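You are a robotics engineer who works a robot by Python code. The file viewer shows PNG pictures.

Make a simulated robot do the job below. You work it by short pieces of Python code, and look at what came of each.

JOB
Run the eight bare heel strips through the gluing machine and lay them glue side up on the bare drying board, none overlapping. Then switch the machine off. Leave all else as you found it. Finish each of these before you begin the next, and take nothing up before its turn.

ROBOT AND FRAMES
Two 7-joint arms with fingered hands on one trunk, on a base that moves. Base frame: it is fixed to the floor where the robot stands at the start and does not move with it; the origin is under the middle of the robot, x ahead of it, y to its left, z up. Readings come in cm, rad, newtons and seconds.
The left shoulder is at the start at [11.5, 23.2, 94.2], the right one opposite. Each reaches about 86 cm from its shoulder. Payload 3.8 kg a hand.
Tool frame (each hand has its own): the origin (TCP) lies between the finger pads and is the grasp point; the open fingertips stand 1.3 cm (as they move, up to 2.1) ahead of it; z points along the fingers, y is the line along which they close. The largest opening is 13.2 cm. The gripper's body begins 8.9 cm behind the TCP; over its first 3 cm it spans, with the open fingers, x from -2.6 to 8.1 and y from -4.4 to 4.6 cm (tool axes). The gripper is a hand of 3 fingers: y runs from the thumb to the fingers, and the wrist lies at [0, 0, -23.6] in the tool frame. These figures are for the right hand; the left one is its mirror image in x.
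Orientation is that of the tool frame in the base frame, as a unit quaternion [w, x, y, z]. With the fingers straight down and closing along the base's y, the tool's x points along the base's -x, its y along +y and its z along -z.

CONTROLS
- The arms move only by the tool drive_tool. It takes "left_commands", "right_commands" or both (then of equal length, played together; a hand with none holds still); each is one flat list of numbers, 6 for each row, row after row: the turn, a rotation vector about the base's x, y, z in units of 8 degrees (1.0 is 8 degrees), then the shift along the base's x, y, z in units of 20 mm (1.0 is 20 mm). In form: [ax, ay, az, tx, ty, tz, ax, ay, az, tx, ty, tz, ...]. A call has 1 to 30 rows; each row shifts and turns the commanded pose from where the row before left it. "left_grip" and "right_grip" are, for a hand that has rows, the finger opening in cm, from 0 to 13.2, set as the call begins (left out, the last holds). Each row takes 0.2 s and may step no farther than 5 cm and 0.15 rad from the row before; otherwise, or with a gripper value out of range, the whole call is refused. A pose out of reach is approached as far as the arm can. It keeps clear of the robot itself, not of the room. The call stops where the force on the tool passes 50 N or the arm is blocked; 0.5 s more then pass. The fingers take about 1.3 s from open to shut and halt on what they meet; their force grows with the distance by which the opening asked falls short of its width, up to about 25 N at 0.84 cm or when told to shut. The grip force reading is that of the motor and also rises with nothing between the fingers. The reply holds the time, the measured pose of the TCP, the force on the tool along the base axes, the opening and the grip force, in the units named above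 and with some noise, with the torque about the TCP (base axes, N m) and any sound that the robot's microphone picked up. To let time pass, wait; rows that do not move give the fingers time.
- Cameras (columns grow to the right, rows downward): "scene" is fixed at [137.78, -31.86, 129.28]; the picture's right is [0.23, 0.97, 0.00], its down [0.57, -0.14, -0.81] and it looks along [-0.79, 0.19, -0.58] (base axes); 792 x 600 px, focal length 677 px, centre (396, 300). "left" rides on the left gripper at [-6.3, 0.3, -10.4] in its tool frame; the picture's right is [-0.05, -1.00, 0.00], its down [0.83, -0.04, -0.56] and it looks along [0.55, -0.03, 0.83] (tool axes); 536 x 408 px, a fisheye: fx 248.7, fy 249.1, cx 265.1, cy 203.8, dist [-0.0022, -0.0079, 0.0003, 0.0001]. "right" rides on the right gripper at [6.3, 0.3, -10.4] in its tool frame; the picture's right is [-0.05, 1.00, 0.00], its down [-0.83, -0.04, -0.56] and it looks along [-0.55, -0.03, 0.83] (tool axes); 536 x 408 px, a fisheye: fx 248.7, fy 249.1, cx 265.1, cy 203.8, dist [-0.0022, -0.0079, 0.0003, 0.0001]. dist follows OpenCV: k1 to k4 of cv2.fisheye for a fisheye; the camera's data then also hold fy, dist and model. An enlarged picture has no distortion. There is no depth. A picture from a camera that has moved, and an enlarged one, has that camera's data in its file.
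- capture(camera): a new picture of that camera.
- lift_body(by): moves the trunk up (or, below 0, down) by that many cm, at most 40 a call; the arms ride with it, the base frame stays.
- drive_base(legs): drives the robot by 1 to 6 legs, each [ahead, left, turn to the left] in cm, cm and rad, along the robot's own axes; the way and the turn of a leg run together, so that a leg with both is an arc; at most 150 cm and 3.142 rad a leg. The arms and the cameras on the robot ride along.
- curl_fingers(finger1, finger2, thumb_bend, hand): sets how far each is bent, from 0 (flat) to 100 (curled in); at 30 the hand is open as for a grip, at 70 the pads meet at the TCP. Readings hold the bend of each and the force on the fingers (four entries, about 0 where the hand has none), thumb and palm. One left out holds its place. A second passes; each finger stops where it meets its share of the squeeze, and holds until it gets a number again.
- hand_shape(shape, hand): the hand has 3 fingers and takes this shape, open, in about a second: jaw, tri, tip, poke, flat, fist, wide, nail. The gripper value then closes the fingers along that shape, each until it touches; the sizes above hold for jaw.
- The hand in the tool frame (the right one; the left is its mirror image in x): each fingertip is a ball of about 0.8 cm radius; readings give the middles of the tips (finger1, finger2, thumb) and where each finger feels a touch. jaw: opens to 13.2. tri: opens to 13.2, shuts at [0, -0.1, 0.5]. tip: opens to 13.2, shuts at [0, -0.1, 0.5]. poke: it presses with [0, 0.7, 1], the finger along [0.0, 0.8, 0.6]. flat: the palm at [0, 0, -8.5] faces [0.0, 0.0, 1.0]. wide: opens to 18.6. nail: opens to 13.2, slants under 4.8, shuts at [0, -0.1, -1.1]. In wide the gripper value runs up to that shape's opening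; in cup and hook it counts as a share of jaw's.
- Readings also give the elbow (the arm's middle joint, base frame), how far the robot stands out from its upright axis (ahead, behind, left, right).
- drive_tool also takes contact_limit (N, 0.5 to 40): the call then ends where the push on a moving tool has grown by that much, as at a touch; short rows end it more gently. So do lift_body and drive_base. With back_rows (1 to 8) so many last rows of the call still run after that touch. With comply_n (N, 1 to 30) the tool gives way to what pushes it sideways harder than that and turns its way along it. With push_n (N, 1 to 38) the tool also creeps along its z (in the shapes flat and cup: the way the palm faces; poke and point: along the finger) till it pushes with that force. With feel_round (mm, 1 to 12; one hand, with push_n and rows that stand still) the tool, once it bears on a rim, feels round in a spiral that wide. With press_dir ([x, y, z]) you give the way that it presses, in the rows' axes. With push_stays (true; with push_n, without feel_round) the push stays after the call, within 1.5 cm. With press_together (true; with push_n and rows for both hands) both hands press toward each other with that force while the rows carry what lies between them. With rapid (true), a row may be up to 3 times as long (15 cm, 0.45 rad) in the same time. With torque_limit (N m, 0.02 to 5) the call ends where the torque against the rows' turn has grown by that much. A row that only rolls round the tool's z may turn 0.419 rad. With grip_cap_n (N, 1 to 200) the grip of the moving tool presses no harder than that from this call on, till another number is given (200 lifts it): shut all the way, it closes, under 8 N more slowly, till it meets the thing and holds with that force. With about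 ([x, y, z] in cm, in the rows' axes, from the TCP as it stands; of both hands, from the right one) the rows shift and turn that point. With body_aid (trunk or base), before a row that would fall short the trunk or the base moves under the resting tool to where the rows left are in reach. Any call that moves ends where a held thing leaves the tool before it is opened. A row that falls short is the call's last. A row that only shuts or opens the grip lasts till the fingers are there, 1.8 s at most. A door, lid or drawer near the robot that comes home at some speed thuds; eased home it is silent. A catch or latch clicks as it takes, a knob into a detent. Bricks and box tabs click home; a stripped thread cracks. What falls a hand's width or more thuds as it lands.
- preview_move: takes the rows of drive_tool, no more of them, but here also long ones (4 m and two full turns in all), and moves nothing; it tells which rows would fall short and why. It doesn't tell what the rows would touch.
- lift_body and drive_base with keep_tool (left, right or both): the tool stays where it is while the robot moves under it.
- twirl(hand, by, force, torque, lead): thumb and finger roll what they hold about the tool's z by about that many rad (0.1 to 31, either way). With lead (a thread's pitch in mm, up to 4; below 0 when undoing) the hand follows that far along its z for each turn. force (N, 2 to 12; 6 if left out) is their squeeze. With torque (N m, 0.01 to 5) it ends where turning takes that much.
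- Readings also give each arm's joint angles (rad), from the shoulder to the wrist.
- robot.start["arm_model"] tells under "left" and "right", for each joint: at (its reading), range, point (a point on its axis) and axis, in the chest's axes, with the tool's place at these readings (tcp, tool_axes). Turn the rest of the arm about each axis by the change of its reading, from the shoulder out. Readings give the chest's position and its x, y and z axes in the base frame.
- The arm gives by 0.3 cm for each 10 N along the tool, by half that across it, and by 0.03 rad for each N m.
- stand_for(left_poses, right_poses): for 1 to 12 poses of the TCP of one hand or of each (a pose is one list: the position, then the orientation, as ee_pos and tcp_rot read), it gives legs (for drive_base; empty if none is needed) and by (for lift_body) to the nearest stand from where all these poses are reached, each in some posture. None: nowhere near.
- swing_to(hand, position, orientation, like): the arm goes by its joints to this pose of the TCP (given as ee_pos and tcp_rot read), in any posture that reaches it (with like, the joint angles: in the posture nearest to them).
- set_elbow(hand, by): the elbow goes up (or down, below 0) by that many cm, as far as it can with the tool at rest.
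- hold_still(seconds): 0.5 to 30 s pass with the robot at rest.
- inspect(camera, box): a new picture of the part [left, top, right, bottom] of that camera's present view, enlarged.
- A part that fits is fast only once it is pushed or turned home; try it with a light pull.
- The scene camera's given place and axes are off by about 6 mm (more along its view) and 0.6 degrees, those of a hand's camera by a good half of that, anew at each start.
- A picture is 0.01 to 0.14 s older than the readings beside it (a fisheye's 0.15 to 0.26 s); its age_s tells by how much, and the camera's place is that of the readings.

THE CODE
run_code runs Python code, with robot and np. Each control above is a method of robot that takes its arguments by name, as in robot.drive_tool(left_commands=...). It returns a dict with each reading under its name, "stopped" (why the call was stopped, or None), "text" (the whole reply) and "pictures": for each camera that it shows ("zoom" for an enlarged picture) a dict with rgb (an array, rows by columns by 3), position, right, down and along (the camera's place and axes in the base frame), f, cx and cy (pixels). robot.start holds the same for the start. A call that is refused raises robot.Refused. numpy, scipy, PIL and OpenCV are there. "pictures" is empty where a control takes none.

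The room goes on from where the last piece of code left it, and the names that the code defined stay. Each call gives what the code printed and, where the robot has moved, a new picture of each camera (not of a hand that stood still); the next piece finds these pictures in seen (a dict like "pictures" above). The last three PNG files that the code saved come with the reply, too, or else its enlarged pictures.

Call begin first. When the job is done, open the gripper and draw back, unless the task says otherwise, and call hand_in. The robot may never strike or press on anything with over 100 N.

Request:
begin()

```text
The code runs in /workdir/runs/start0.
clock: 0.0
left_ee_pos: [43.48, 6.81, 98.94]
left_tcp_rot: [0.0, 0.001, 1.0, 0.0]
left_ft_force: [0.7, 0.4, 0.2]
left_moment: [-0.01, -0.01, -0.02]
left_finger_gap: 13.2
left_grip_force: 0.0
left_shape: jaw
left_bend: [30.0, 30.0, 30.0]
left_finger forces: [0.0, 0.0, 0.0, 0.0, 0.0, 0.1]
left_fingertips: [[-1.15, 7.44, 0.47], [1.2, 7.36, 0.44], [-0.04, -7.42, 0.41]]
left_joint angles: [2.574, 0.949, -1.035, 1.686, -1.045, 2.011, -0.075]
left_elbow: [38.79, 32.97, 108.52]
right_ee_pos: [36.91, -23.95, 93.12]
right_tcp_rot: [0.001, -0.001, 1.0, 0.0]
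right_ft_force: [0.2, -0.5, 0.5]
right_moment: [-0.04, -0.03, 0.0]
right_finger_gap: 13.23
right_grip_force: 0.0
right_shape: jaw
right_bend: [30.0, 30.0, 30.0]
right_finger forces: [0.0, 0.0, 0.0, 0.1, 0.0, 0.0]
right_fingertips: [[1.17, 7.42, 0.42], [-1.15, 7.43, 0.51], [-0.08, -7.5, 0.39]]
right_joint angles: [2.211, 1.529, -0.723, 2.169, 2.224, -2.011, -0.204]
right_elbow: [29.3, -49.23, 102.07]
trunk travel left (down, up): [-22.5, 25.7]
robot x, y, heading: [-0.35, 0.11, 0.0]
stands out: [52.1, 30.1, 39.9, 56.0]
chest position: [6.84, -0.08, 93.03]
chest axes: [[0.8015, 0.0, -0.598], [0.0, 1.0, 0.0], [0.598, 0.0, 0.8015]]
at 0 s; pictures: scene, right, left
```

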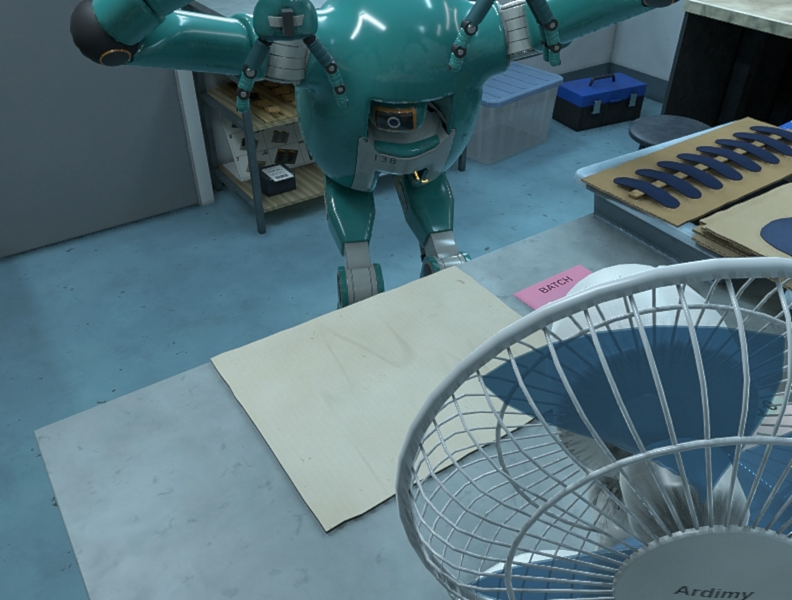

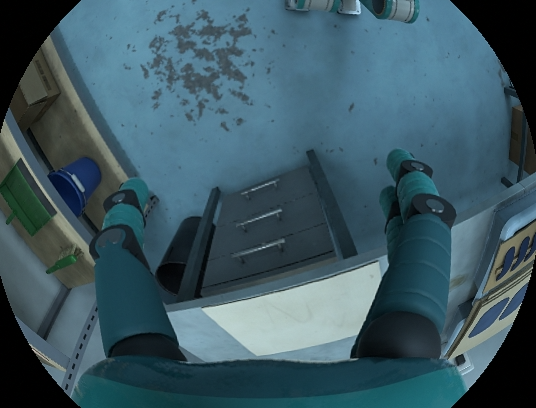

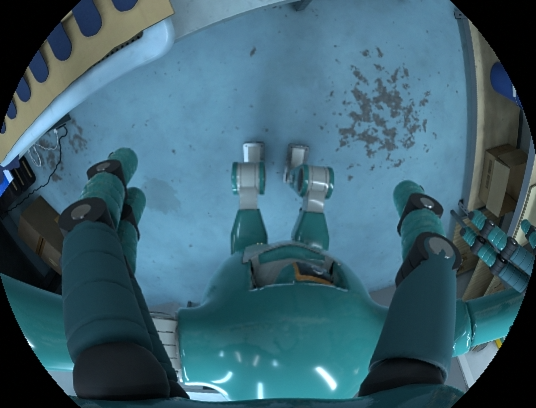

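```python
print(robot.start.keys())
import json
print(robot.start['arm_model'])
for k,v in robot.start['pictures'].items():
    print(k,{a:b for a,b in v.items() if a!='rgb'})
r=robot.inspect(camera='scene',box=[560,80,792,300])
print(r['text'])
```

```text
dict_keys(['stopped', 'text', 'clock', 'left_ee_pos', 'left_tcp_rot', 'left_ft_force', 'left_moment', 'left_finger_gap', 'left_grip_force', 'left_shape', 'left_bend', 'left_finger forces', 'left_fingertips', 'left_joint angles', 'left_elbow', 'right_ee_pos', 'right_tcp_rot', 'right_ft_force', 'right_moment', 'right_finger_gap', 'right_grip_force', 'right_shape', 'right_bend', 'right_finger forces', 'right_fingertips', 'right_joint angles', 'right_elbow', 'trunk travel left (down, up)', 'robot x, y, heading', 'stands out', 'chest position', 'chest axes', 'pictures', 'arm_model'])
{'left': {'at': [2.57471, 0.94998, -1.03463, 1.68546, -1.04563, 2.00992, -0.07522], 'range': [[-1.15192, 2.96706], [-0.40143, 2.56563], [-2.56563, 2.56563], [0.03491, 2.51327], [-2.86234, 2.86234], [-2.00713, 2.00713], [-3.00197, 3.00197]], 'point': [[2.0, 17.39, 0.0], [3.1, 23.18, 3.59], [7.23, 26.85, 11.53], [16.43, 32.86, 31.46], [15.74, 25.09, 37.67], [11.7, 6.83, 45.4], [14.99, 6.83, 40.99]], 'axis': [[0.0, -0.9553, -0.2955], [-0.8436, -0.1587, 0.513], [-0.4275, -0.3797, -0.8204], [0.8912, -0.3291, -0.3121], [0.1995, 0.9024, -0.3821], [0.7992, 0.0758, 0.5962], [-0.598, 0.0004, 0.8015]], 'slides': [False, False, False, False, False, False, False], 'tcp': [25.83, 6.82, 26.46], 'tool_axes': [[-0.8015, -0.0006, -0.598], [-0.0003, 1.0, -0.0007], [0.598, -0.0004, -0.8015]]}, 'right': {'at': [2.21081, 1.52961, -0.72292, 2.16944, 2.22372, -2.00992, -0.2042], 'range': [[-1.15192, 2.96706], [-0.40143, 2.56563], [-2.56563, 2.56563], [0.03491, 2.51327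], [-2.86234, 2.86234], [-2.00713, 2.00713], [-3.00197, 3.00197]], 'point': [[2.0, -17.39, 0.0], [3.64, -23.33, 3.11], [6.23, -31.46, 7.65], [12.45, -48.97, 20.8], [12.16, -41.75, 27.68], [9.97, -23.81, 36.78], [13.27, -23.81, 32.38]], 'axis': [[0.0, -0.9553, 0.2955], [0.5971, -0.237, -0.7663], [0.2685, -0.8412, 0.4694], [-0.9619, -0.2076, 0.1781], [-0.108, 0.8865, 0.4499], [0.7839, -0.2023, 0.587], [0.5993, -0.0004, -0.8005]], 'slides': [False, False, False, False, False, False, False], 'tcp': [24.14, -23.82, 17.86], 'tool_axes': [[-0.8005, -0.0004, -0.5993], [-0.0001, 1.0, -0.0005], [0.5993, -0.0004, -0.8005]]}}
scene {'position': array([137.78, -31.86, 129.28]), 'right': array([0.2348, 0.9721, 0.    ]), 'down': array([ 0.5674, -0.137 , -0.812 ]), 'along': array([-0.7893,  0.1906, -0.5837]), 'f': 677.4, 'cx': 396.0, 'cy': 300.0, 'age_s': 0.031}
right {'position': array([ 30.55, -23.38, 103.44]), 'right': array([ 5.190e-02,  9.987e-01, -1.000e-04]), 'down': array([ 0.8301, -0.0431,  0.5559]), 'along': array([ 0.5552, -0.0289, -0.8312]), 'f': 248.7, 'cx': 265.1, 'cy': 203.8, 'fy': 249.1, 'dist': array([-0.0022, -0.0079,  0.0003,  0.0001]), 'model': 'fisheye', 'age_s': 0.231}
left {'position': array([ 49.67,   7.11, 109.13]), 'right': array([ 5.320e-02, -9.986e-01,  8.000e-04]), 'down': array([-0.8314, -0.0439,  0.554 ]), 'along': array([-0.5532, -0.0302, -0.8325]), 'f': 248.7, 'cx': 265.1, 'cy': 203.8, 'fy': 249.1, 'dist': array([-0.0022, -0.0079,  0.0003,  0.0001]), 'model': 'fisheye', 'age_s': 0.187}
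2.73 times; it has an f, cx and cy of its own
at 0 s; pictures: 002_zoom.png
```

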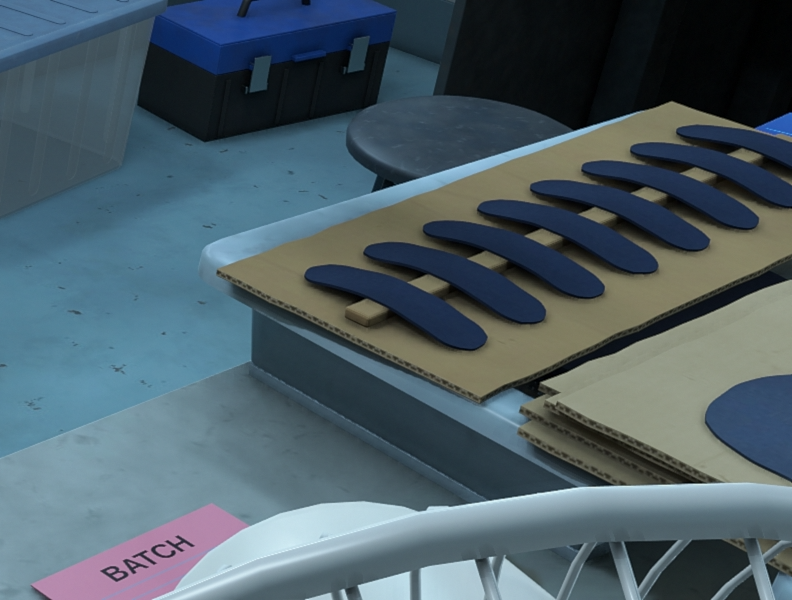

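```python
import numpy as np, cv2
from scipy.spatial.transform import Rotation as Rot
from PIL import Image
np.set_printoptions(precision=2,suppress=True,linewidth=160)
S={'last':robot.start}
def q2R(q): return Rot.from_quat([q[1],q[2],q[3],q[0]]).as_matrix()
def R2q(R):
    q=Rot.from_matrix(R).as_quat(); return [float(q[3]),float(q[0]),float(q[1]),float(q[2])]
def upd(r):
    if 'left_ee_pos' in r: S['last']=r
    return r
def pose(h):
    r=S['last']; return np.array(r[h+'_ee_pos'],float), q2R(r[h+'_tcp_rot'])
def rows_to(p0,R0,p1,R1,step=3.0,astep=0.12,n=None):
    d=np.array(p1,float)-p0
    rv=Rot.from_matrix(R1@R0.T).as_rotvec()
    if n is None: n=max(1,int(np.ceil(max(np.linalg.norm(d)/step,np.linalg.norm(rv)/astep))))
    row=list(rv/n/np.radians(8))+list(d/n/2.0)
    return [row]*n
def flat(rows): return [float(x) for r in rows for x in r]
def brief(r,h):
    print(h,'t=%.1f'%r['clock'],'pos',np.array(r[h+'_ee_pos']),'F',np.array(r[h+'_ft_force']),'gap',r[h+'_finger_gap'],'gf',r[h+'_grip_force'],'stop',r['stopped'])
def move(h,p=None,R=None,grip=None,step=3.0,astep=0.12,quiet=False,**kw):
    p0,R0=pose(h)
    if p is None: p=p0
    if R is None: R=R0
    rows=rows_to(p0,R0,p,R,step,astep)
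    while rows:
        a={h+'_commands':flat(rows[:30])}; rows=rows[30:]
        if grip is not None: a[h+'_grip']=grip
        r=upd(robot.drive_tool(**a,**kw))
        if r['stopped']: break
    if not quiet:
        brief(r,h)
        p1,R1=pose(h); print('   err',p1-np.array(p),'ang %.3f'%np.linalg.norm(Rot.from_matrix(R@R1.T).as_rotvec()),'j',np.array(r[h+'_joint angles']))
    return r
def prev(h,p,R=None):
    p0,R0=pose(h)
    if R is None: R=R0
    rows=rows_to(p0,R0,p,R,n=10)
    r=robot.preview_move(**{h+'_commands':flat(rows)})
    print(r['text']); return r
def ray(pic,u,v):
    if pic.get('model')=='fisheye':
        K=np.array([[pic['f'],0,pic['cx']],[0,pic['fy'],pic['cy']],[0,0,1]])
        x=(u-pic['cx'])/pic['f']; y=(v-pic['cy'])/pic['fy']; td=np.hypot(x,y); k=pic['dist']; t=td
        for _ in range(20): t=td/(1+k[0]*t**2+k[1]*t**4+k[2]*t**6+k[3]*t**8)
        s=np.sin(t)/max(td,1e-9); d=np.array([x*s,y*s,np.cos(t)])
    else:
        d=np.array([(u-pic['cx'])/pic['f'],(v-pic['cy'])/pic.get('fy',pic['f']),1.0])
    w=d[0]*np.array(pic['right'])+d[1]*np.array(pic['down'])+d[2]*np.array(pic['along'])
    return np.array(pic['position'],float),w/np.linalg.norm(w)
def onz(pic,u,v,z):
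    o,d=ray(pic,u,v); return o+d*(z-o[2])/d[2]
def proj(pic,P):
    d=np.array(P,float)-np.array(pic['position']); c=np.array([d@pic['right'],d@pic['down'],d@pic['along']])
    if pic.get('model')=='fisheye':
        rr=np.hypot(c[0],c[1]); t=np.arctan2(rr,c[2]); k=pic['dist']; td=t*(1+k[0]*t**2+k[1]*t**4+k[2]*t**6+k[3]*t**8)
        return np.array([pic['cx']+pic['f']*td*c[0]/max(rr,1e-9),pic['cy']+pic['fy']*td*c[1]/max(rr,1e-9)])
    return np.array([pic['cx']+pic['f']*c[0]/c[2],pic['cy']+pic.get('fy',pic['f'])*c[1]/c[2]])
def tri(*obs):
    A=np.zeros((3,3));b=np.zeros(3);rs=[ray(*o) for o in obs]
    for o,d in rs:
        M=np.eye(3)-np.outer(d,d);A+=M;b+=M@o
    P=np.linalg.solve(A,b)
    return P,[round(float(np.linalg.norm(np.cross(P-o,d))),2) for o,d in rs]
def Rz(a): return Rot.from_euler('z',a,degrees=True).as_matrix()
def Ry(a): return Rot.from_euler('y',a,degrees=True).as_matrix()
def Rx(a): return Rot.from_euler('x',a,degrees=True).as_matrix()
RD=np.diag([-1.,1,-1])
sc=robot.start['pictures']['scene']; rt=robot.start['pictures']['right']; lf=robot.start['pictures']['left']
print(tri((sc,210,358),(rt,202,309)))
print(tri((sc,457,266),(rt,379,263)))
print(tri((sc,327,531),(rt,257,355)))
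prev('left',[43,15,118],Ry(-100)@RD)
prev('right',[42,-20,115],Ry(-30)@RD)
```

```text
(array([ 73.3 , -38.68,  76.87]), [0.25, 0.25])
(array([61.54, -4.98, 77.05]), [0.48, 0.48])
(array([ 99.64, -29.18,  76.33]), [0.08, 0.08])
left hand would fall short: row 10 (row 10: joint 4, 6 at its end (1 is at the shoulder); short by 2.0 cm and 0.175 rad; another posture of the arm reaches the last pose; with body_aid the robot looks for a place from which the rows are in reach)
left fingertips at the last pose, as now bent (base frame): [[43.2, 22.4, 119.3], [43.6, 22.4, 116.9], [43.3, 7.5, 118.1]]
right hand would fall short: row 7, 8, 9, 10 (row 7: joint 1, 6 at its end (1 is at the shoulder); short by 0.9 cm and 0.017 rad; another posture of the arm reaches the last pose; with body_aid the robot looks for a place from which the rows are in reach)
right fingertips at the last pose, as now bent (base frame): [[41.2, -12.5, 113.9], [43.3, -12.5, 115.1], [42.2, -27.4, 114.6]]
at 0 s; pictures: scene
```

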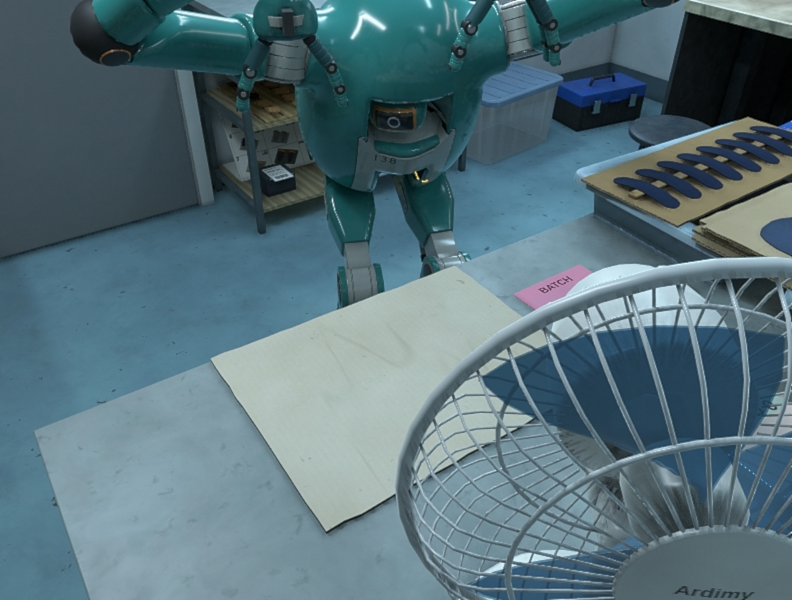

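```python
r=upd(robot.lift_body(by=20)); print(r['text'])
p,R=pose('left')
prev('left',p+[5,10,5],Ry(-65)@RD)
p,R=pose('right')
prev('right',p+[5,0,0],Ry(-20)@RD)
```

```text
clock: 3.1
left_ee_pos: [43.57, 6.76, 118.82]
left_tcp_rot: [-0.001, 0.001, 1.0, 0.0]
left_ft_force: [-0.5, -1.2, -0.1]
left_moment: [0.03, -0.01, 0.0]
left_finger_gap: 13.2
left_grip_force: 0.0
left_shape: jaw
left_bend: [30.0, 30.0, 30.0]
left_finger forces: [0.0, 0.1, 0.0, 0.0, 0.1, 0.1]
left_fingertips: [[-1.15, 7.44, 0.47], [1.2, 7.36, 0.44], [-0.04, -7.42, 0.41]]
left_joint angles: [2.241, 0.857, -1.021, 1.529, -1.138, 2.009, -0.236]
left_elbow: [34.64, 31.68, 128.53]
right_ee_pos: [37.07, -23.88, 112.82]
right_tcp_rot: [-0.001, -0.001, 1.0, -0.001]
right_ft_force: [0.1, 0.7, 0.0]
right_moment: [0.02, 0.03, -0.01]
right_finger_gap: 13.23
right_grip_force: 0.1
right_shape: jaw
right_bend: [30.0, 30.0, 30.0]
right_finger forces: [0.1, 0.0, 0.0, 0.1, 0.0, 0.0]
right_fingertips: [[1.17, 7.42, 0.42], [-1.15, 7.43, 0.51], [-0.08, -7.5, 0.39]]
right_joint angles: [1.857, 1.393, -0.735, 2.035, 2.094, -2.011, -0.323]
right_elbow: [26.23, -48.0, 122.55]
trunk travel left (down, up): [-42.5, 5.7]
robot x, y, heading: [-0.34, 0.11, 0.0]
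stands out: [52.2, 28.0, 39.1, 55.1]
chest position: [2.33, 0.1, 112.91]
chest axes: [[0.9406, 0.0, -0.3394], [0.0, 1.0, 0.0], [0.3394, 0.0, 0.9406]]
every row is in reach
left fingertips at the last pose, as now bent (base frame): [[49.4, 24.2, 124.8], [48.4, 24.2, 122.6], [48.8, 9.3, 123.8]]
every row is in reach
right fingertips at the last pose, as now bent (base frame): [[41.0, -16.4, 112.2], [43.2, -16.4, 113.0], [42.0, -31.3, 112.6]]
at 3 s; pictures: scene, right, left
```

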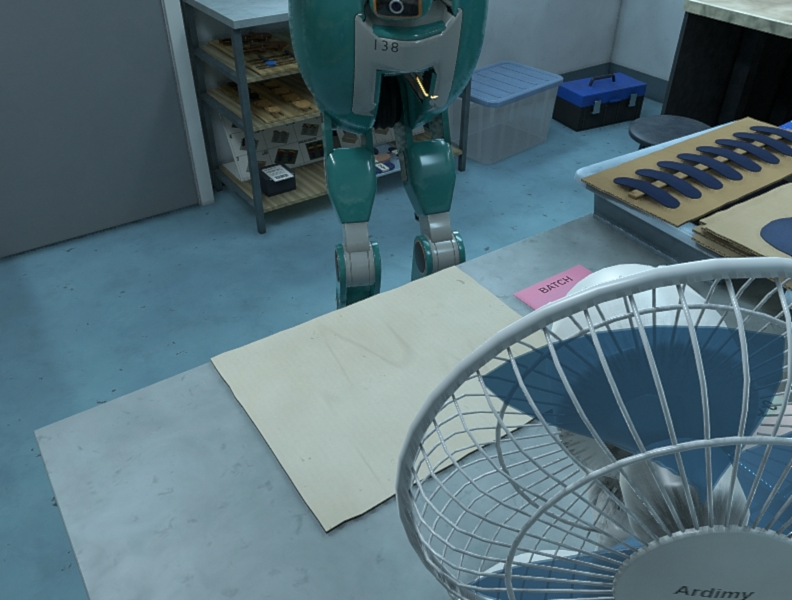

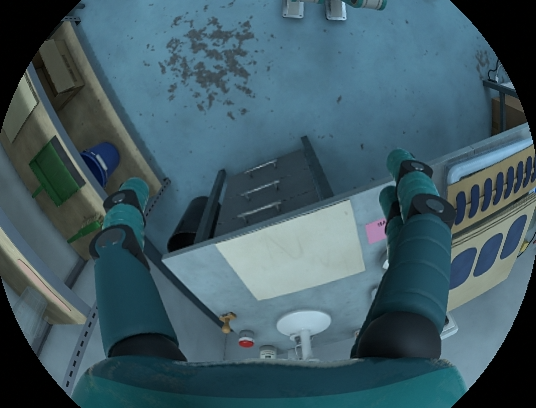

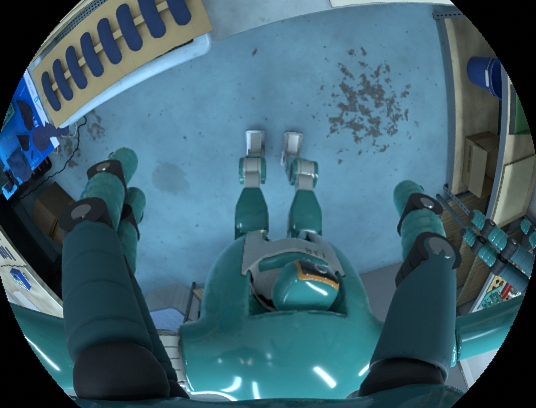

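```python
p,R=pose('left')
r=move('left',p+[5,10,5],Ry(-65)@RD)
```

```text
left t=5.6 pos [ 48.33  16.98 123.76] F [-0.4 -0.2 -0.6] gap 13.2 gf 0.1 stop None
   err [-0.24  0.22 -0.06] ang 0.007 j [ 2.35  1.43 -1.19  2.38 -1.96  1.56 -0.07]
at 6 s; pictures: scene, left
```

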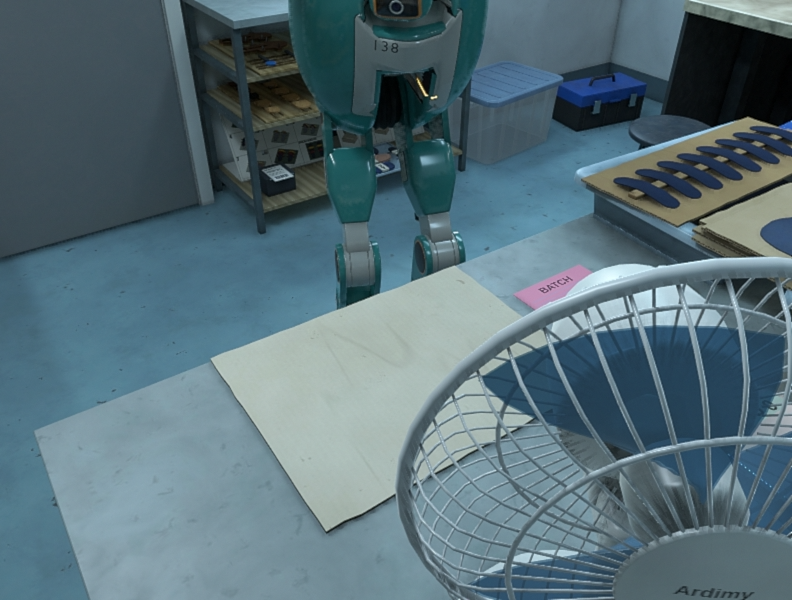

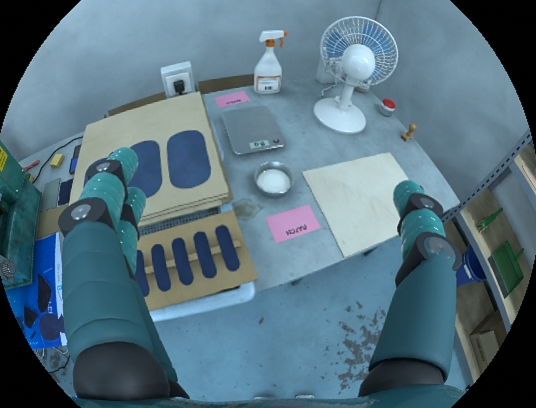

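```python
P={}
P['a']=seen['left']
p,R=pose('left')
r=move('left',[38,45,124],Rz(45)@Ry(-65)@RD)
```

```text
left t=8.0 pos [ 38.23  44.92 124.26] F [-0.4  0.4 -0.3] gap 13.2 gf 0.0 stop None
   err [ 0.23 -0.08  0.26] ang 0.009 j [ 2.27  1.99 -1.11  2.47 -1.95  1.96 -0.12]
at 8 s; pictures: scene, left
```

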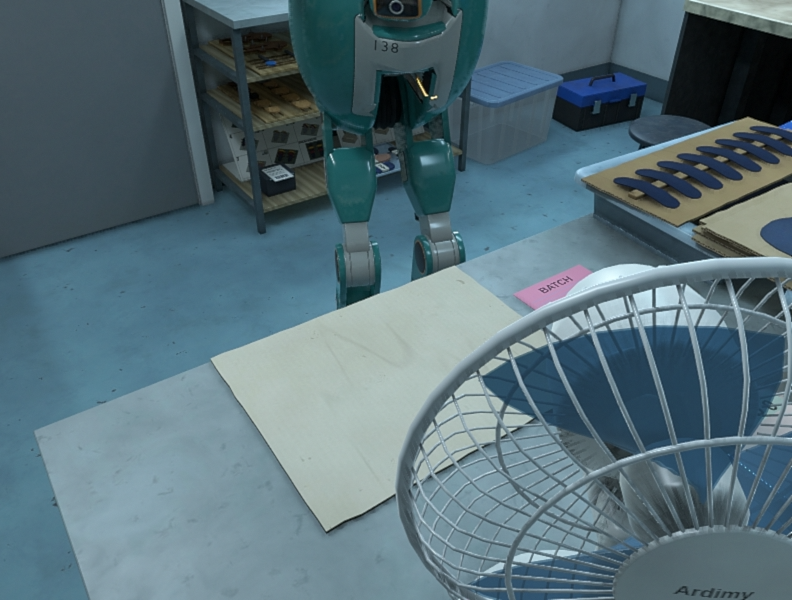

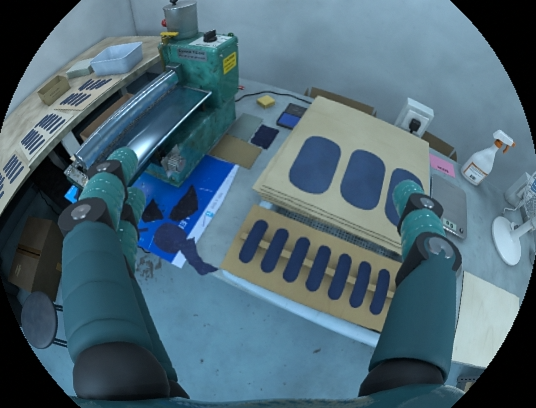

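```python
P['b']=seen['left']
r=robot.inspect(camera='left',box=[50,0,270,200]);P['b1']=r['pictures']['zoom']
r=robot.inspect(camera='left',box=[150,0,250,80]);P['b2']=r['pictures']['zoom']
r=robot.inspect(camera='left',box=[0,30,160,220]);P['b3']=r['pictures']['zoom']
```

```text
at 8 s; pictures: 014_zoom.png, 015_zoom.png, 016_zoom.png
```

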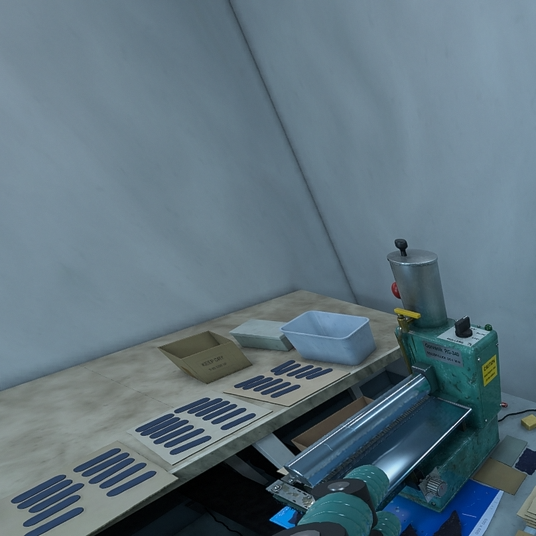

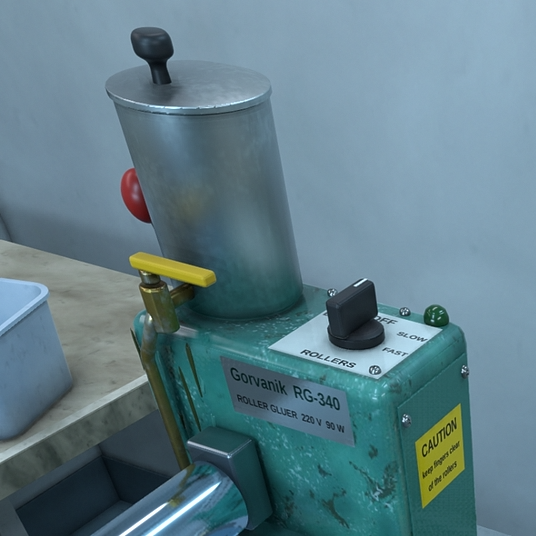

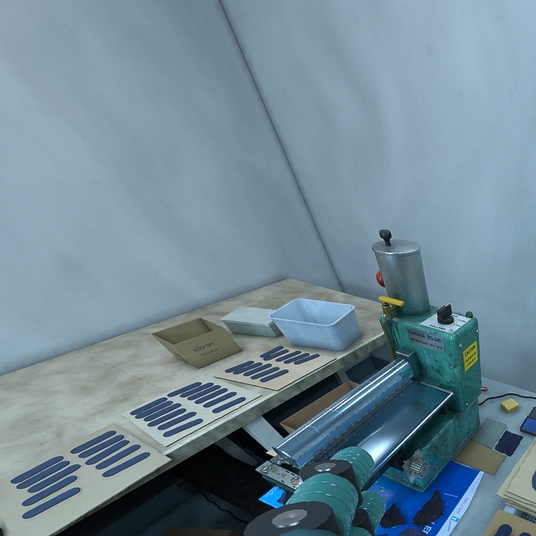

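```python
print('stool',tri((sc,671,128),(P['b'],40,320)))
print('card corner front right',tri((sc,583,180),(P['a'],258,278)))
print('card corner back right',tri((sc,677,226),(P['a'],232,210)))
print('card corner front left',tri((sc,748,117),(P['b'],220,267)))
print('table corner',onz(sc,35,431,76.6), onz(sc,593,212,76.6))
for n,uv in dict(mach_fr=(178,187),mach_br=(232,124),blue=(182,267)).items(): print(n,onz(P['b'],*uv,76.6))
r=robot.inspect(camera='left',box=[0,150,200,400]);P['b4']=r['pictures']['zoom']
r=robot.inspect(camera='left',box=[200,180,420,360]);P['b5']=r['pictures']['zoom']
```

```text
stool (array([-37.34,  97.43,  50.43]), [0.22, 0.22])
card corner front right (array([54.15, 16.74, 84.74]), [0.34, 0.34])
card corner back right (array([69.56, 23.06, 84.48]), [0.15, 0.15])
card corner front left (array([38.59, 56.05, 85.21]), [0.52, 0.52])
table corner [ 80.55 -57.03  76.6 ] [50.23 22.24 76.6 ]
mach_fr [44.8  84.82 76.6 ]
mach_br [73.66 94.96 76.6 ]
blue [31.99 64.46 76.6 ]
at 8 s; pictures: 017_zoom.png, 018_zoom.png
```

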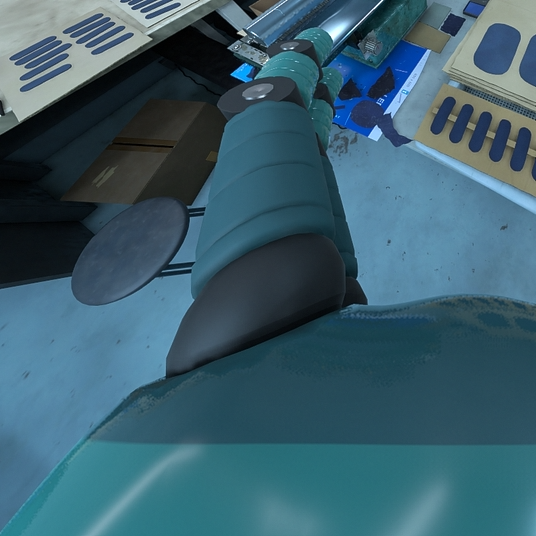

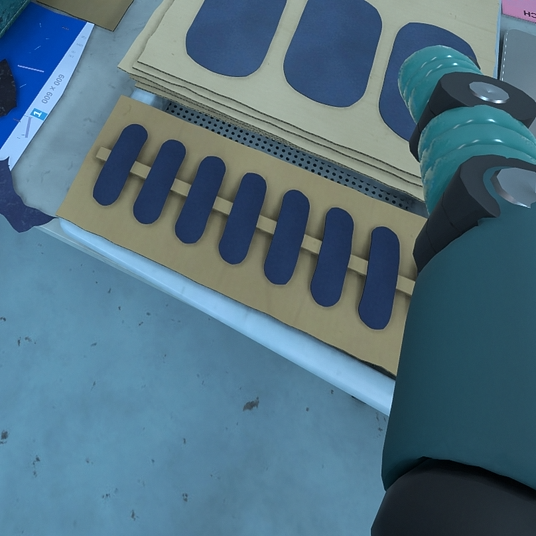

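```python
TH=21.0; RT=Rz(TH)
def T(u,v=None,z=None):
    if v is None: return RT@np.array(u,float)
    return RT@np.array([u,v,z],float)
def U(p): return RT.T@np.array(p,float)
r=move('left',[45,30,126],Rz(10)@Ry(-65)@RD)
r=upd(robot.drive_base(legs=[[0,0,np.radians(TH)],[0,45,0]])); print(r['text'])
print(U(r['left_ee_pos']),U(r['right_ee_pos']))
```

```text
left t=9.6 pos [ 44.81  30.03 125.86] F [ 0.   0.9 -0.2] gap 13.2 gf 0.2 stop None
   err [-0.19  0.03 -0.14] ang 0.009 j [ 2.4   1.81 -1.18  2.43 -1.83  1.57 -0.27]
clock: 15.0
left_ee_pos: [15.53, 86.08, 125.84]
left_tcp_rot: [0.518, -0.224, 0.812, 0.145]
left_ft_force: [-0.1, 0.1, -0.1]
left_moment: [-0.03, -0.03, -0.06]
left_finger_gap: 13.2
left_grip_force: 0.1
left_shape: jaw
left_bend: [30.0, 30.0, 30.0]
left_finger forces: [0.0, 0.0, 0.0, 0.0, 0.0, 0.1]
left_fingertips: [[-1.15, 7.44, 0.47], [1.2, 7.36, 0.44], [-0.04, -7.42, 0.41]]
left_joint angles: [2.403, 1.81, -1.176, 2.431, -1.833, 1.567, -0.269]
left_elbow: [-21.58, 96.44, 126.57]
right_ee_pos: [26.92, 33.03, 113.0]
right_tcp_rot: [0.001, -0.178, 0.984, -0.001]
right_ft_force: [-0.3, -0.2, -0.7]
right_moment: [-0.02, -0.03, 0.0]
right_finger_gap: 13.23
right_grip_force: 0.2
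right_shape: jaw
right_bend: [30.0, 30.0, 30.0]
right_finger forces: [0.0, 0.1, 0.0, 0.0, 0.0, 0.1]
right_fingertips: [[1.17, 7.42, 0.42], [-1.15, 7.43, 0.51], [-0.08, -7.5, 0.39]]
right_joint angles: [1.869, 1.391, -0.731, 2.033, 2.1, -2.018, -0.316]
right_elbow: [25.21, 6.73, 122.5]
trunk travel left (down, up): [-42.4, 5.7]
robot x, y, heading: [-15.94, 42.25, 0.362]
stands out: [47.7, 28.0, 59.2, 54.9]
chest position: [-13.75, 43.25, 112.76]
chest axes: [[0.8795, 0.3286, -0.3444], [-0.3503, 0.9366, -0.0011], [0.3222, 0.1216, 0.9388]]
[ 45.35  74.8  125.84] [ 36.97  21.19 113.  ]
at 15 s; pictures: scene, right, left
```

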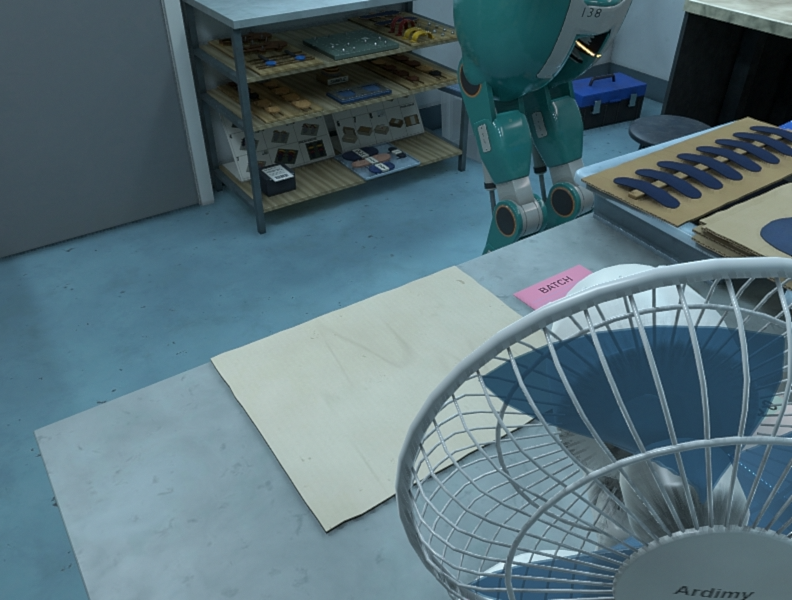

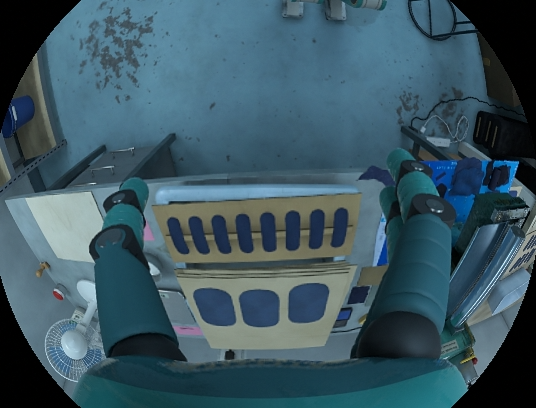

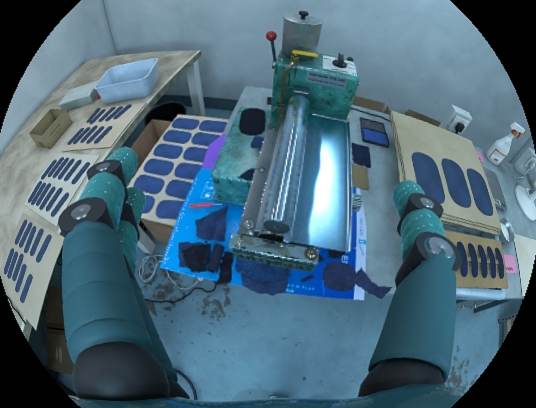

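```python
P['c']=seen['left'];P['cr']=seen['right']
r=robot.inspect(camera='left',box=[200,80,390,290]);P['c1']=r['pictures']['zoom']
r=robot.inspect(camera='left',box=[250,0,380,130]);P['c2']=r['pictures']['zoom']
r=robot.inspect(camera='left',box=[220,180,350,290]);P['c3']=r['pictures']['zoom']
```

```text
at 15 s; pictures: 022_zoom.png, 023_zoom.png, 024_zoom.png
```

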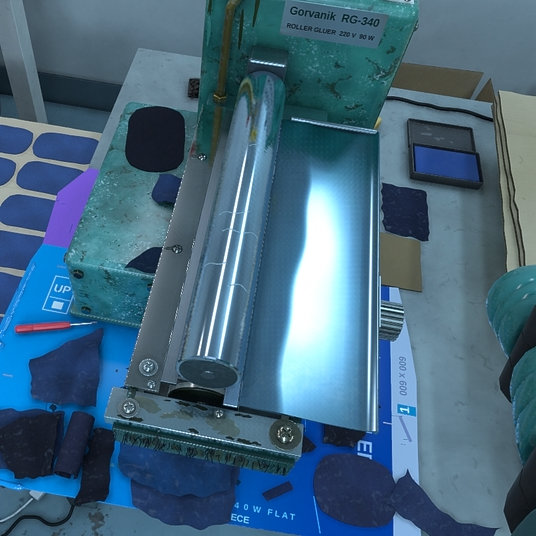

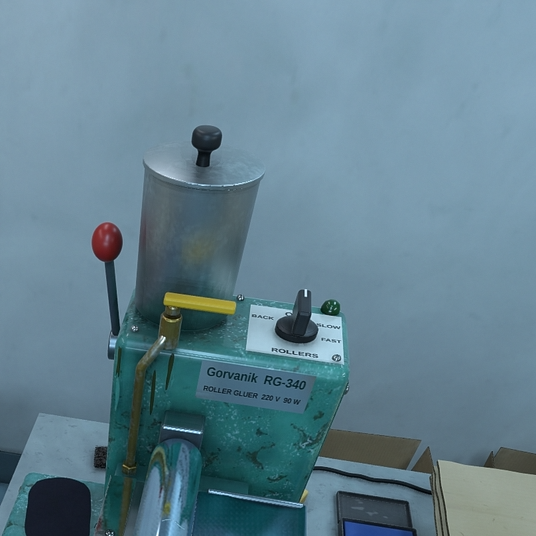

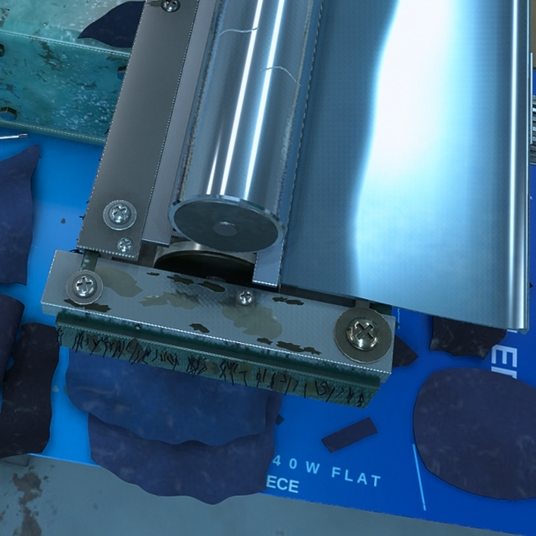

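```python
def tU(*obs):
    p,e=tri(*obs); return U(p),e
print('switch top',tU((P['b2'],362,283),(P['c2'],306,292)))
print('lid knob',tU((P['b2'],151,38),(P['c2'],207,134)))
print('tap right end',tU((P['b2'],212,277),(P['c2'],235,307)))
print('tray far right corner',tU((P['b1'],471,409),(P['c1'],379,132)))
print('screw left',tU((P['b1'],279,485),(P['c1'],129,407)))
r=robot.inspect(camera='right',box=[420,170,536,380]);P['cr1']=r['pictures']['zoom']
r=robot.inspect(camera='right',box=[150,170,370,290]);P['cr2']=r['pictures']['zoom']
```

```text
switch top (array([100.83,  65.54, 111.56]), [0.11, 0.11])
lid knob (array([ 98.75,  76.24, 121.38]), [0.14, 0.14])
tap right end (array([ 93.67,  71.64, 112.7 ]), [0.16, 0.16])
tray far right corner (array([90.9 , 60.59, 97.46]), [0.13, 0.13])
screw left (array([54.32, 79.56, 96.9 ]), [0.38, 0.38])
at 15 s; pictures: 025_zoom.png, 026_zoom.png
```

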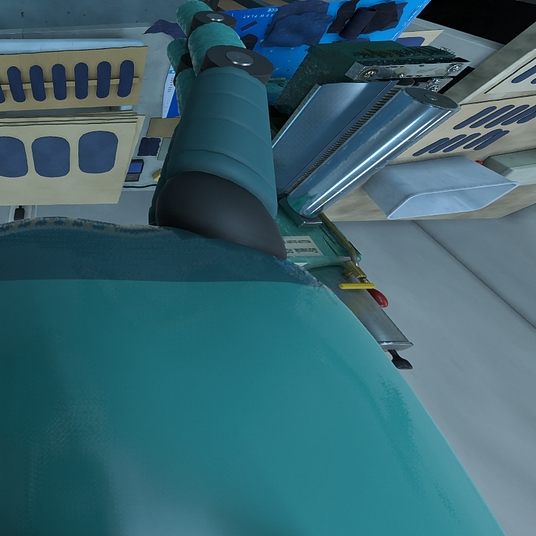

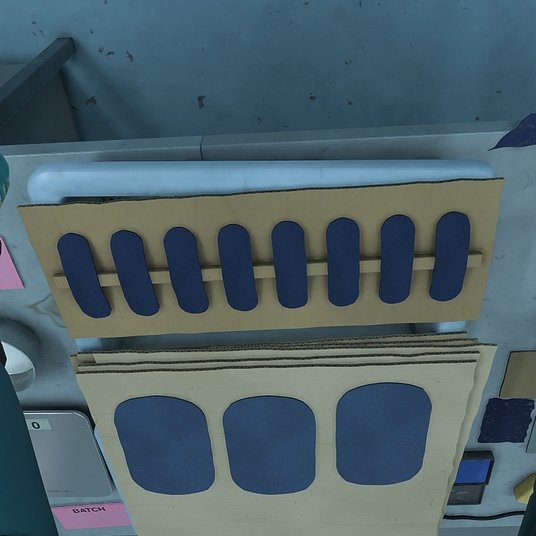

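```python
for uv in [(262,232),(462,171),(490,165),(585,130),(205,205)]: print(U(onz(sc,*uv,0)))
prev('left',T(48,74,102),RT@Ry(-95)@RD)
```

```text
[-96.22   6.14   0.  ]
[-95.15 102.9    0.  ]
[-92.88 117.33   0.  ]
[-97.45 184.14   0.  ]
[-129.34   -3.42    0.  ]
left hand would fall short: row 2, 3, 4, 5, 6, 7, 8, 9, 10 (row 2: joint 4 at its end (1 is at the shoulder); short by 2.1 cm and 0.052 rad; another posture of the arm reaches the last pose; with body_aid the robot looks for a place from which the rows are in reach)
left fingertips at the last pose, as now bent (base frame): [[16.1, 93.2, 103.3], [16.3, 93.3, 101.0], [21.5, 79.3, 102.1]]
at 15 s; pictures: scene
```

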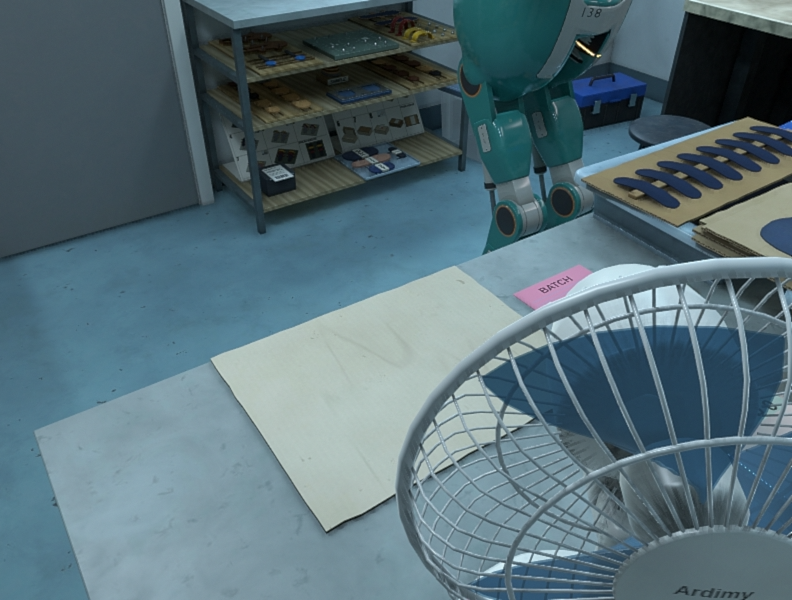

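```python
r=upd(robot.drive_base(legs=[[-25,0,0]])); print(r['robot x, y, heading'], U(r['left_ee_pos']))
r=prev('left',T(41,75,96),RT@Ry(-95)@RD)
if 'every row' in r['text']:
    move('left',T(41,75,96),RT@Ry(-95)@RD)
    P['d']=robot.capture(camera='left')['pictures']['left']
    r=robot.inspect(camera='left',box=[170,20,370,200]);P['d1']=r['pictures']['zoom']
```

```text
[-39.24, 33.63, 0.356] [ 20.77  74.86 125.92]
left hand would fall short: row 6, 7, 8, 9, 10 (row 6: joint 5 at its end (1 is at the shoulder); short by 3.3 cm and 0.052 rad; another posture of the arm reaches the last pose; with body_aid the robot looks for a place from which the rows are in reach)
left fingertips at the last pose, as now bent (base frame): [[9.0, 91.8, 97.2], [9.2, 91.9, 94.8], [14.4, 77.9, 96.0]]
at 17 s; pictures: scene, right, left
```

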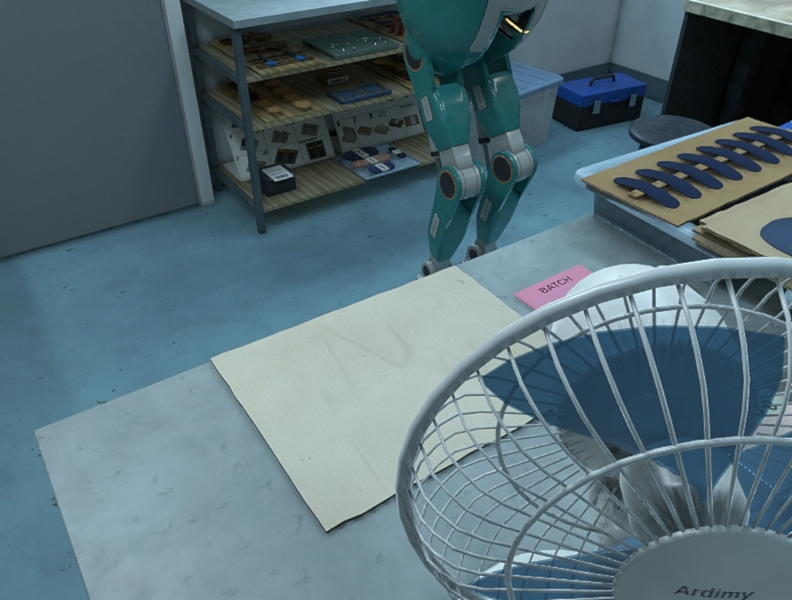

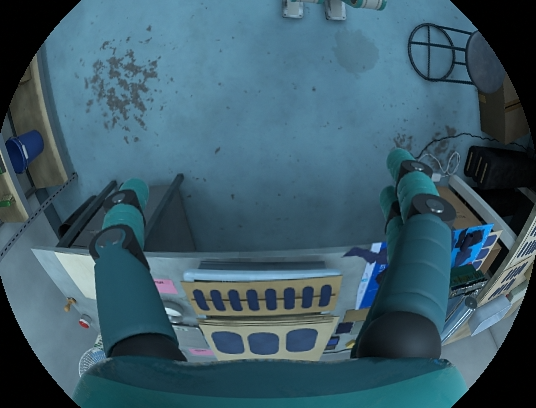

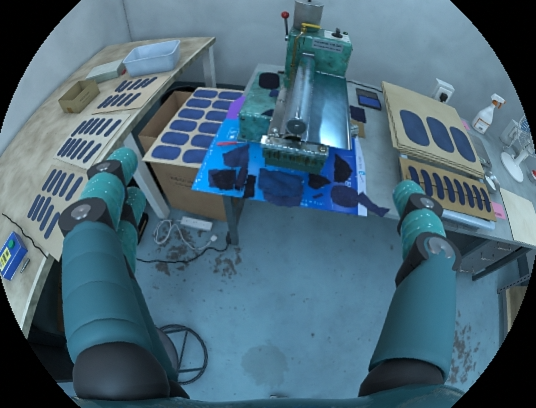

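```python
P['d0']=seen['left']
from scipy.optimize import least_squares
AM=robot.start['arm_model']
def fk_chest(h,q,full=False):
    m=AM[h]; R=np.eye(3); t=np.zeros(3); pts=[]
    for i in range(7):
        a=np.array(m['axis'][i]); a=a/np.linalg.norm(a); p=np.array(m['point'][i])
        pts.append(R@p+t)
        Ri=Rot.from_rotvec(a*(q[i]-m['at'][i])).as_matrix()
        t=t+R@(p-Ri@p); R=R@Ri
    P_=R@np.array(m['tcp'])+t; RR=R@np.array(m['tool_axes']).T
    return (P_,RR,pts) if full else (P_,RR)
def chest(r=None):
    r=r or S['last']; return np.array(r['chest position']),np.array(r['chest axes']).T
def fk(h,q,ch=None):
    c,C=ch or chest(); p,R,pts=fk_chest(h,q,True); return c+C@p,C@R,[c+C@x for x in pts]
for h in ['left','right']:
    p,R,pts=fk(h,S['last'][h+'_joint angles']); print(p,pose(h)[0],np.abs(R-pose(h)[1]).max(),pts[3],S['last'][h+'_elbow'])
def ik(h,p,R,q0,ch=None,w=0.02,mid=0.0):
    ch=ch or chest(); rg=np.array(AM[h]['range']); q0=np.clip(np.array(q0,float),rg[:,0]+.011,rg[:,1]-.011)
    c,C=ch; pc=C.T@(np.array(p)-c); Rc=C.T@R; md=rg.mean(1); hw=(rg[:,1]-rg[:,0])/2
    def f(q):
        a,b=fk_chest(h,q)
        return np.r_[a-pc,30*Rot.from_matrix(b@Rc.T).as_rotvec(),w*(q-q0),mid*((q-md)/hw)**3]
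    s=least_squares(f,q0,bounds=(rg[:,0]+.01,rg[:,1]-.01),max_nfev=60)
    e=f(s.x)[:6]
    return s.x,float(np.linalg.norm(e)),float(np.min(np.minimum(s.x-rg[:,0],rg[:,1]-s.x)))
def iks(h,p,R,ch=None,n=12,show=True):
    rg=np.array(AM[h]['range']); out=[]; rs=np.random.RandomState(0)
    for i in range(n):
        q0=rg[:,0]+(rg[:,1]-rg[:,0])*(0.1+0.8*rs.rand(7))
        q,e,m=ik(h,p,R,q0,ch,w=0.0,mid=0.3)
        if e<0.3 and not any(np.abs(q-o[0]).max()<0.3 for o in out): out.append((q,e,m))
    out.sort(key=lambda o:-o[2])
    if show:
        for q,e,m in out: print('  ',q,'e%.2f m%.2f'%(e,m),'elbow',U(fk(h,q,ch)[2][3]))
    return out
print(S['last']['left_joint angles'])
import time; t=time.time()
o=iks('left',T(41,75,96),RT@Ry(-95)@RD); print(time.time()-t)
```

```text
[ -7.39  77.48 125.96] [ -7.44  77.33 125.92] 0.0011985502039388307 [-44.65  87.75 126.73] [-44.78, 87.98, 126.8]
[  4.03  24.41 113.06] [  4.06  24.34 112.92] 0.002244747835767956 [  2.59  -1.84 122.52] [2.6, -2.14, 122.59]
[2.403, 1.81, -1.176, 2.431, -1.833, 1.567, -0.269]
   [ 0.53  0.23  0.19  1.91  0.1  -0.44  1.66] e0.00 m0.61 elbow [-9.73 75.56 81.5 ]
   [ 1.34  1.32 -1.51  1.94 -0.67 -1.15 -2.51] e0.01 m0.49 elbow [  1.82  95.1  109.63]
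   [ 0.72  1.08 -0.63  1.92  2.45  0.83  0.16] e0.01 m0.41 elbow [-4.72 94.8  97.11]
   [ 0.61 -0.03  0.42  1.91 -2.68  0.52 -2.09] e0.01 m0.18 elbow [-8.63 67.66 81.31]
   [ 1.94 -0.33  2.33  1.92  0.55 -1.38 -0.45] e0.01 m0.07 elbow [  8.23  49.85 107.21]
2.1948299407958984
at 17 s; pictures: none, as the robot has not moved
```

```python
def swing(h,p,R,like=None):
    kw={} if like is None else {'like':[float(x) for x in like]}
    r=upd(robot.swing_to(hand=h,position=[float(x) for x in p],orientation=R2q(R),**kw)); brief(r,h); print('  U',U(r[h+'_ee_pos']),np.array(r[h+'_joint angles'])); return r
swing('left',T(28,75,100),RT@Ry(-95)@RD,like=[0.53,0.23,0.19,1.91,0.1,-0.44,1.66])
move('left',T(41,75,94),RT@Ry(-100)@RD)
robot.hold_still(seconds=0.5)
P['d']=robot.capture(camera='left')['pictures']['left']
r=robot.inspect(camera='left',box=[170,20,370,200]);P['d1']=r['pictures']['zoom']
```

```text
left t=26.8 pos [ -0.75  80.06 100.13] F [ 0.2 -0.8 -0.3] gap 13.2 gf 0.0 stop None
  U [ 27.99  75.01 100.13] [ 2.05 -0.4   2.5   2.42  0.61 -1.75 -0.32]
left t=28.2 pos [11.45 84.94 93.75] F [0.5 1.  0.8] gap 13.2 gf 0.1 stop None
   err [ 0.05  0.23 -0.25] ang 0.010 j [ 1.89 -0.26  2.42  1.81  0.64 -1.46 -0.59]
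at 29 s; pictures: scene, left, 036_zoom.png
```

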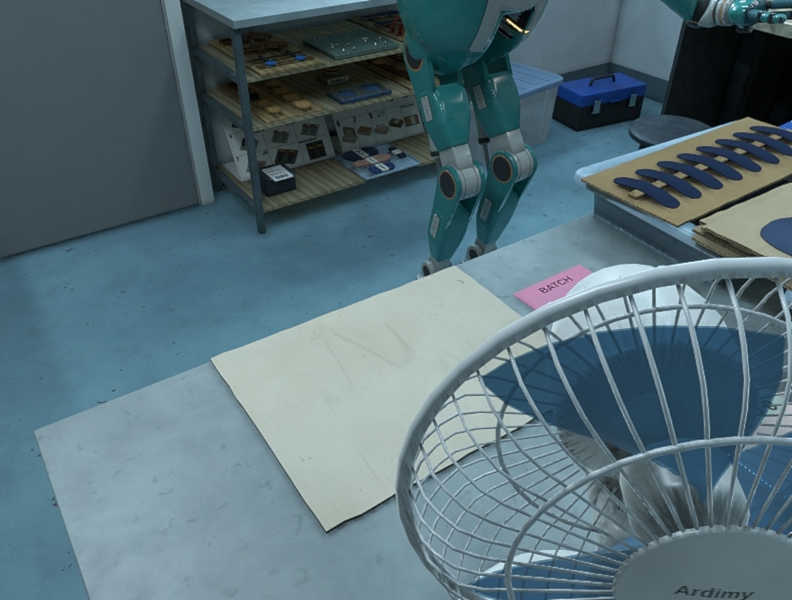

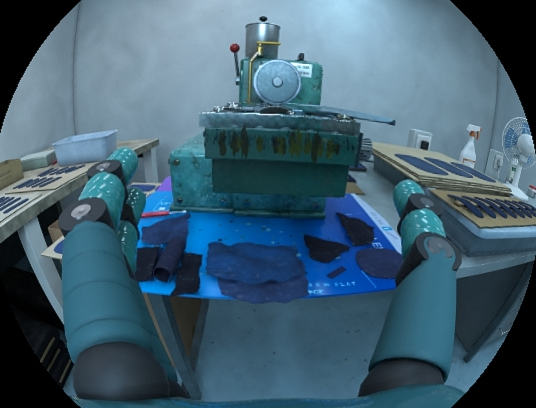

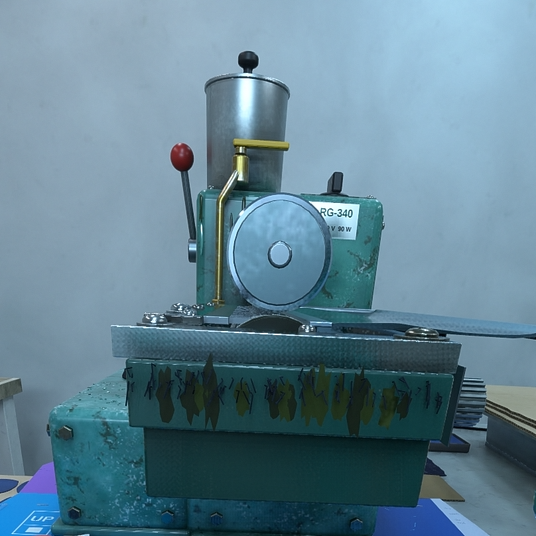

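```python
r=robot.inspect(camera='left',box=[215,55,335,135]);P['d2']=r['pictures']['zoom']
r=robot.inspect(camera='left',box=[290,70,410,150]);P['d3']=r['pictures']['zoom']
move('left',T(44,84,98),RT@Ry(-95)@RD)
robot.hold_still(seconds=0.5)
P['e']=robot.capture(camera='left')['pictures']['left']
r=robot.inspect(camera='left',box=[250,60,420,200]);P['e1']=r['pictures']['zoom']
```

```text
left t=29.9 pos [10.86 94.04 98.12] F [-0.7 -0.4  0. ] gap 13.2 gf 0.0 stop None
   err [-0.11 -0.15  0.12] ang 0.003 j [ 1.84 -0.09  2.18  1.76  0.42 -1.41 -0.35]
at 30 s; pictures: scene, left, 038_zoom.png, 039_zoom.png, 043_zoom.png
```

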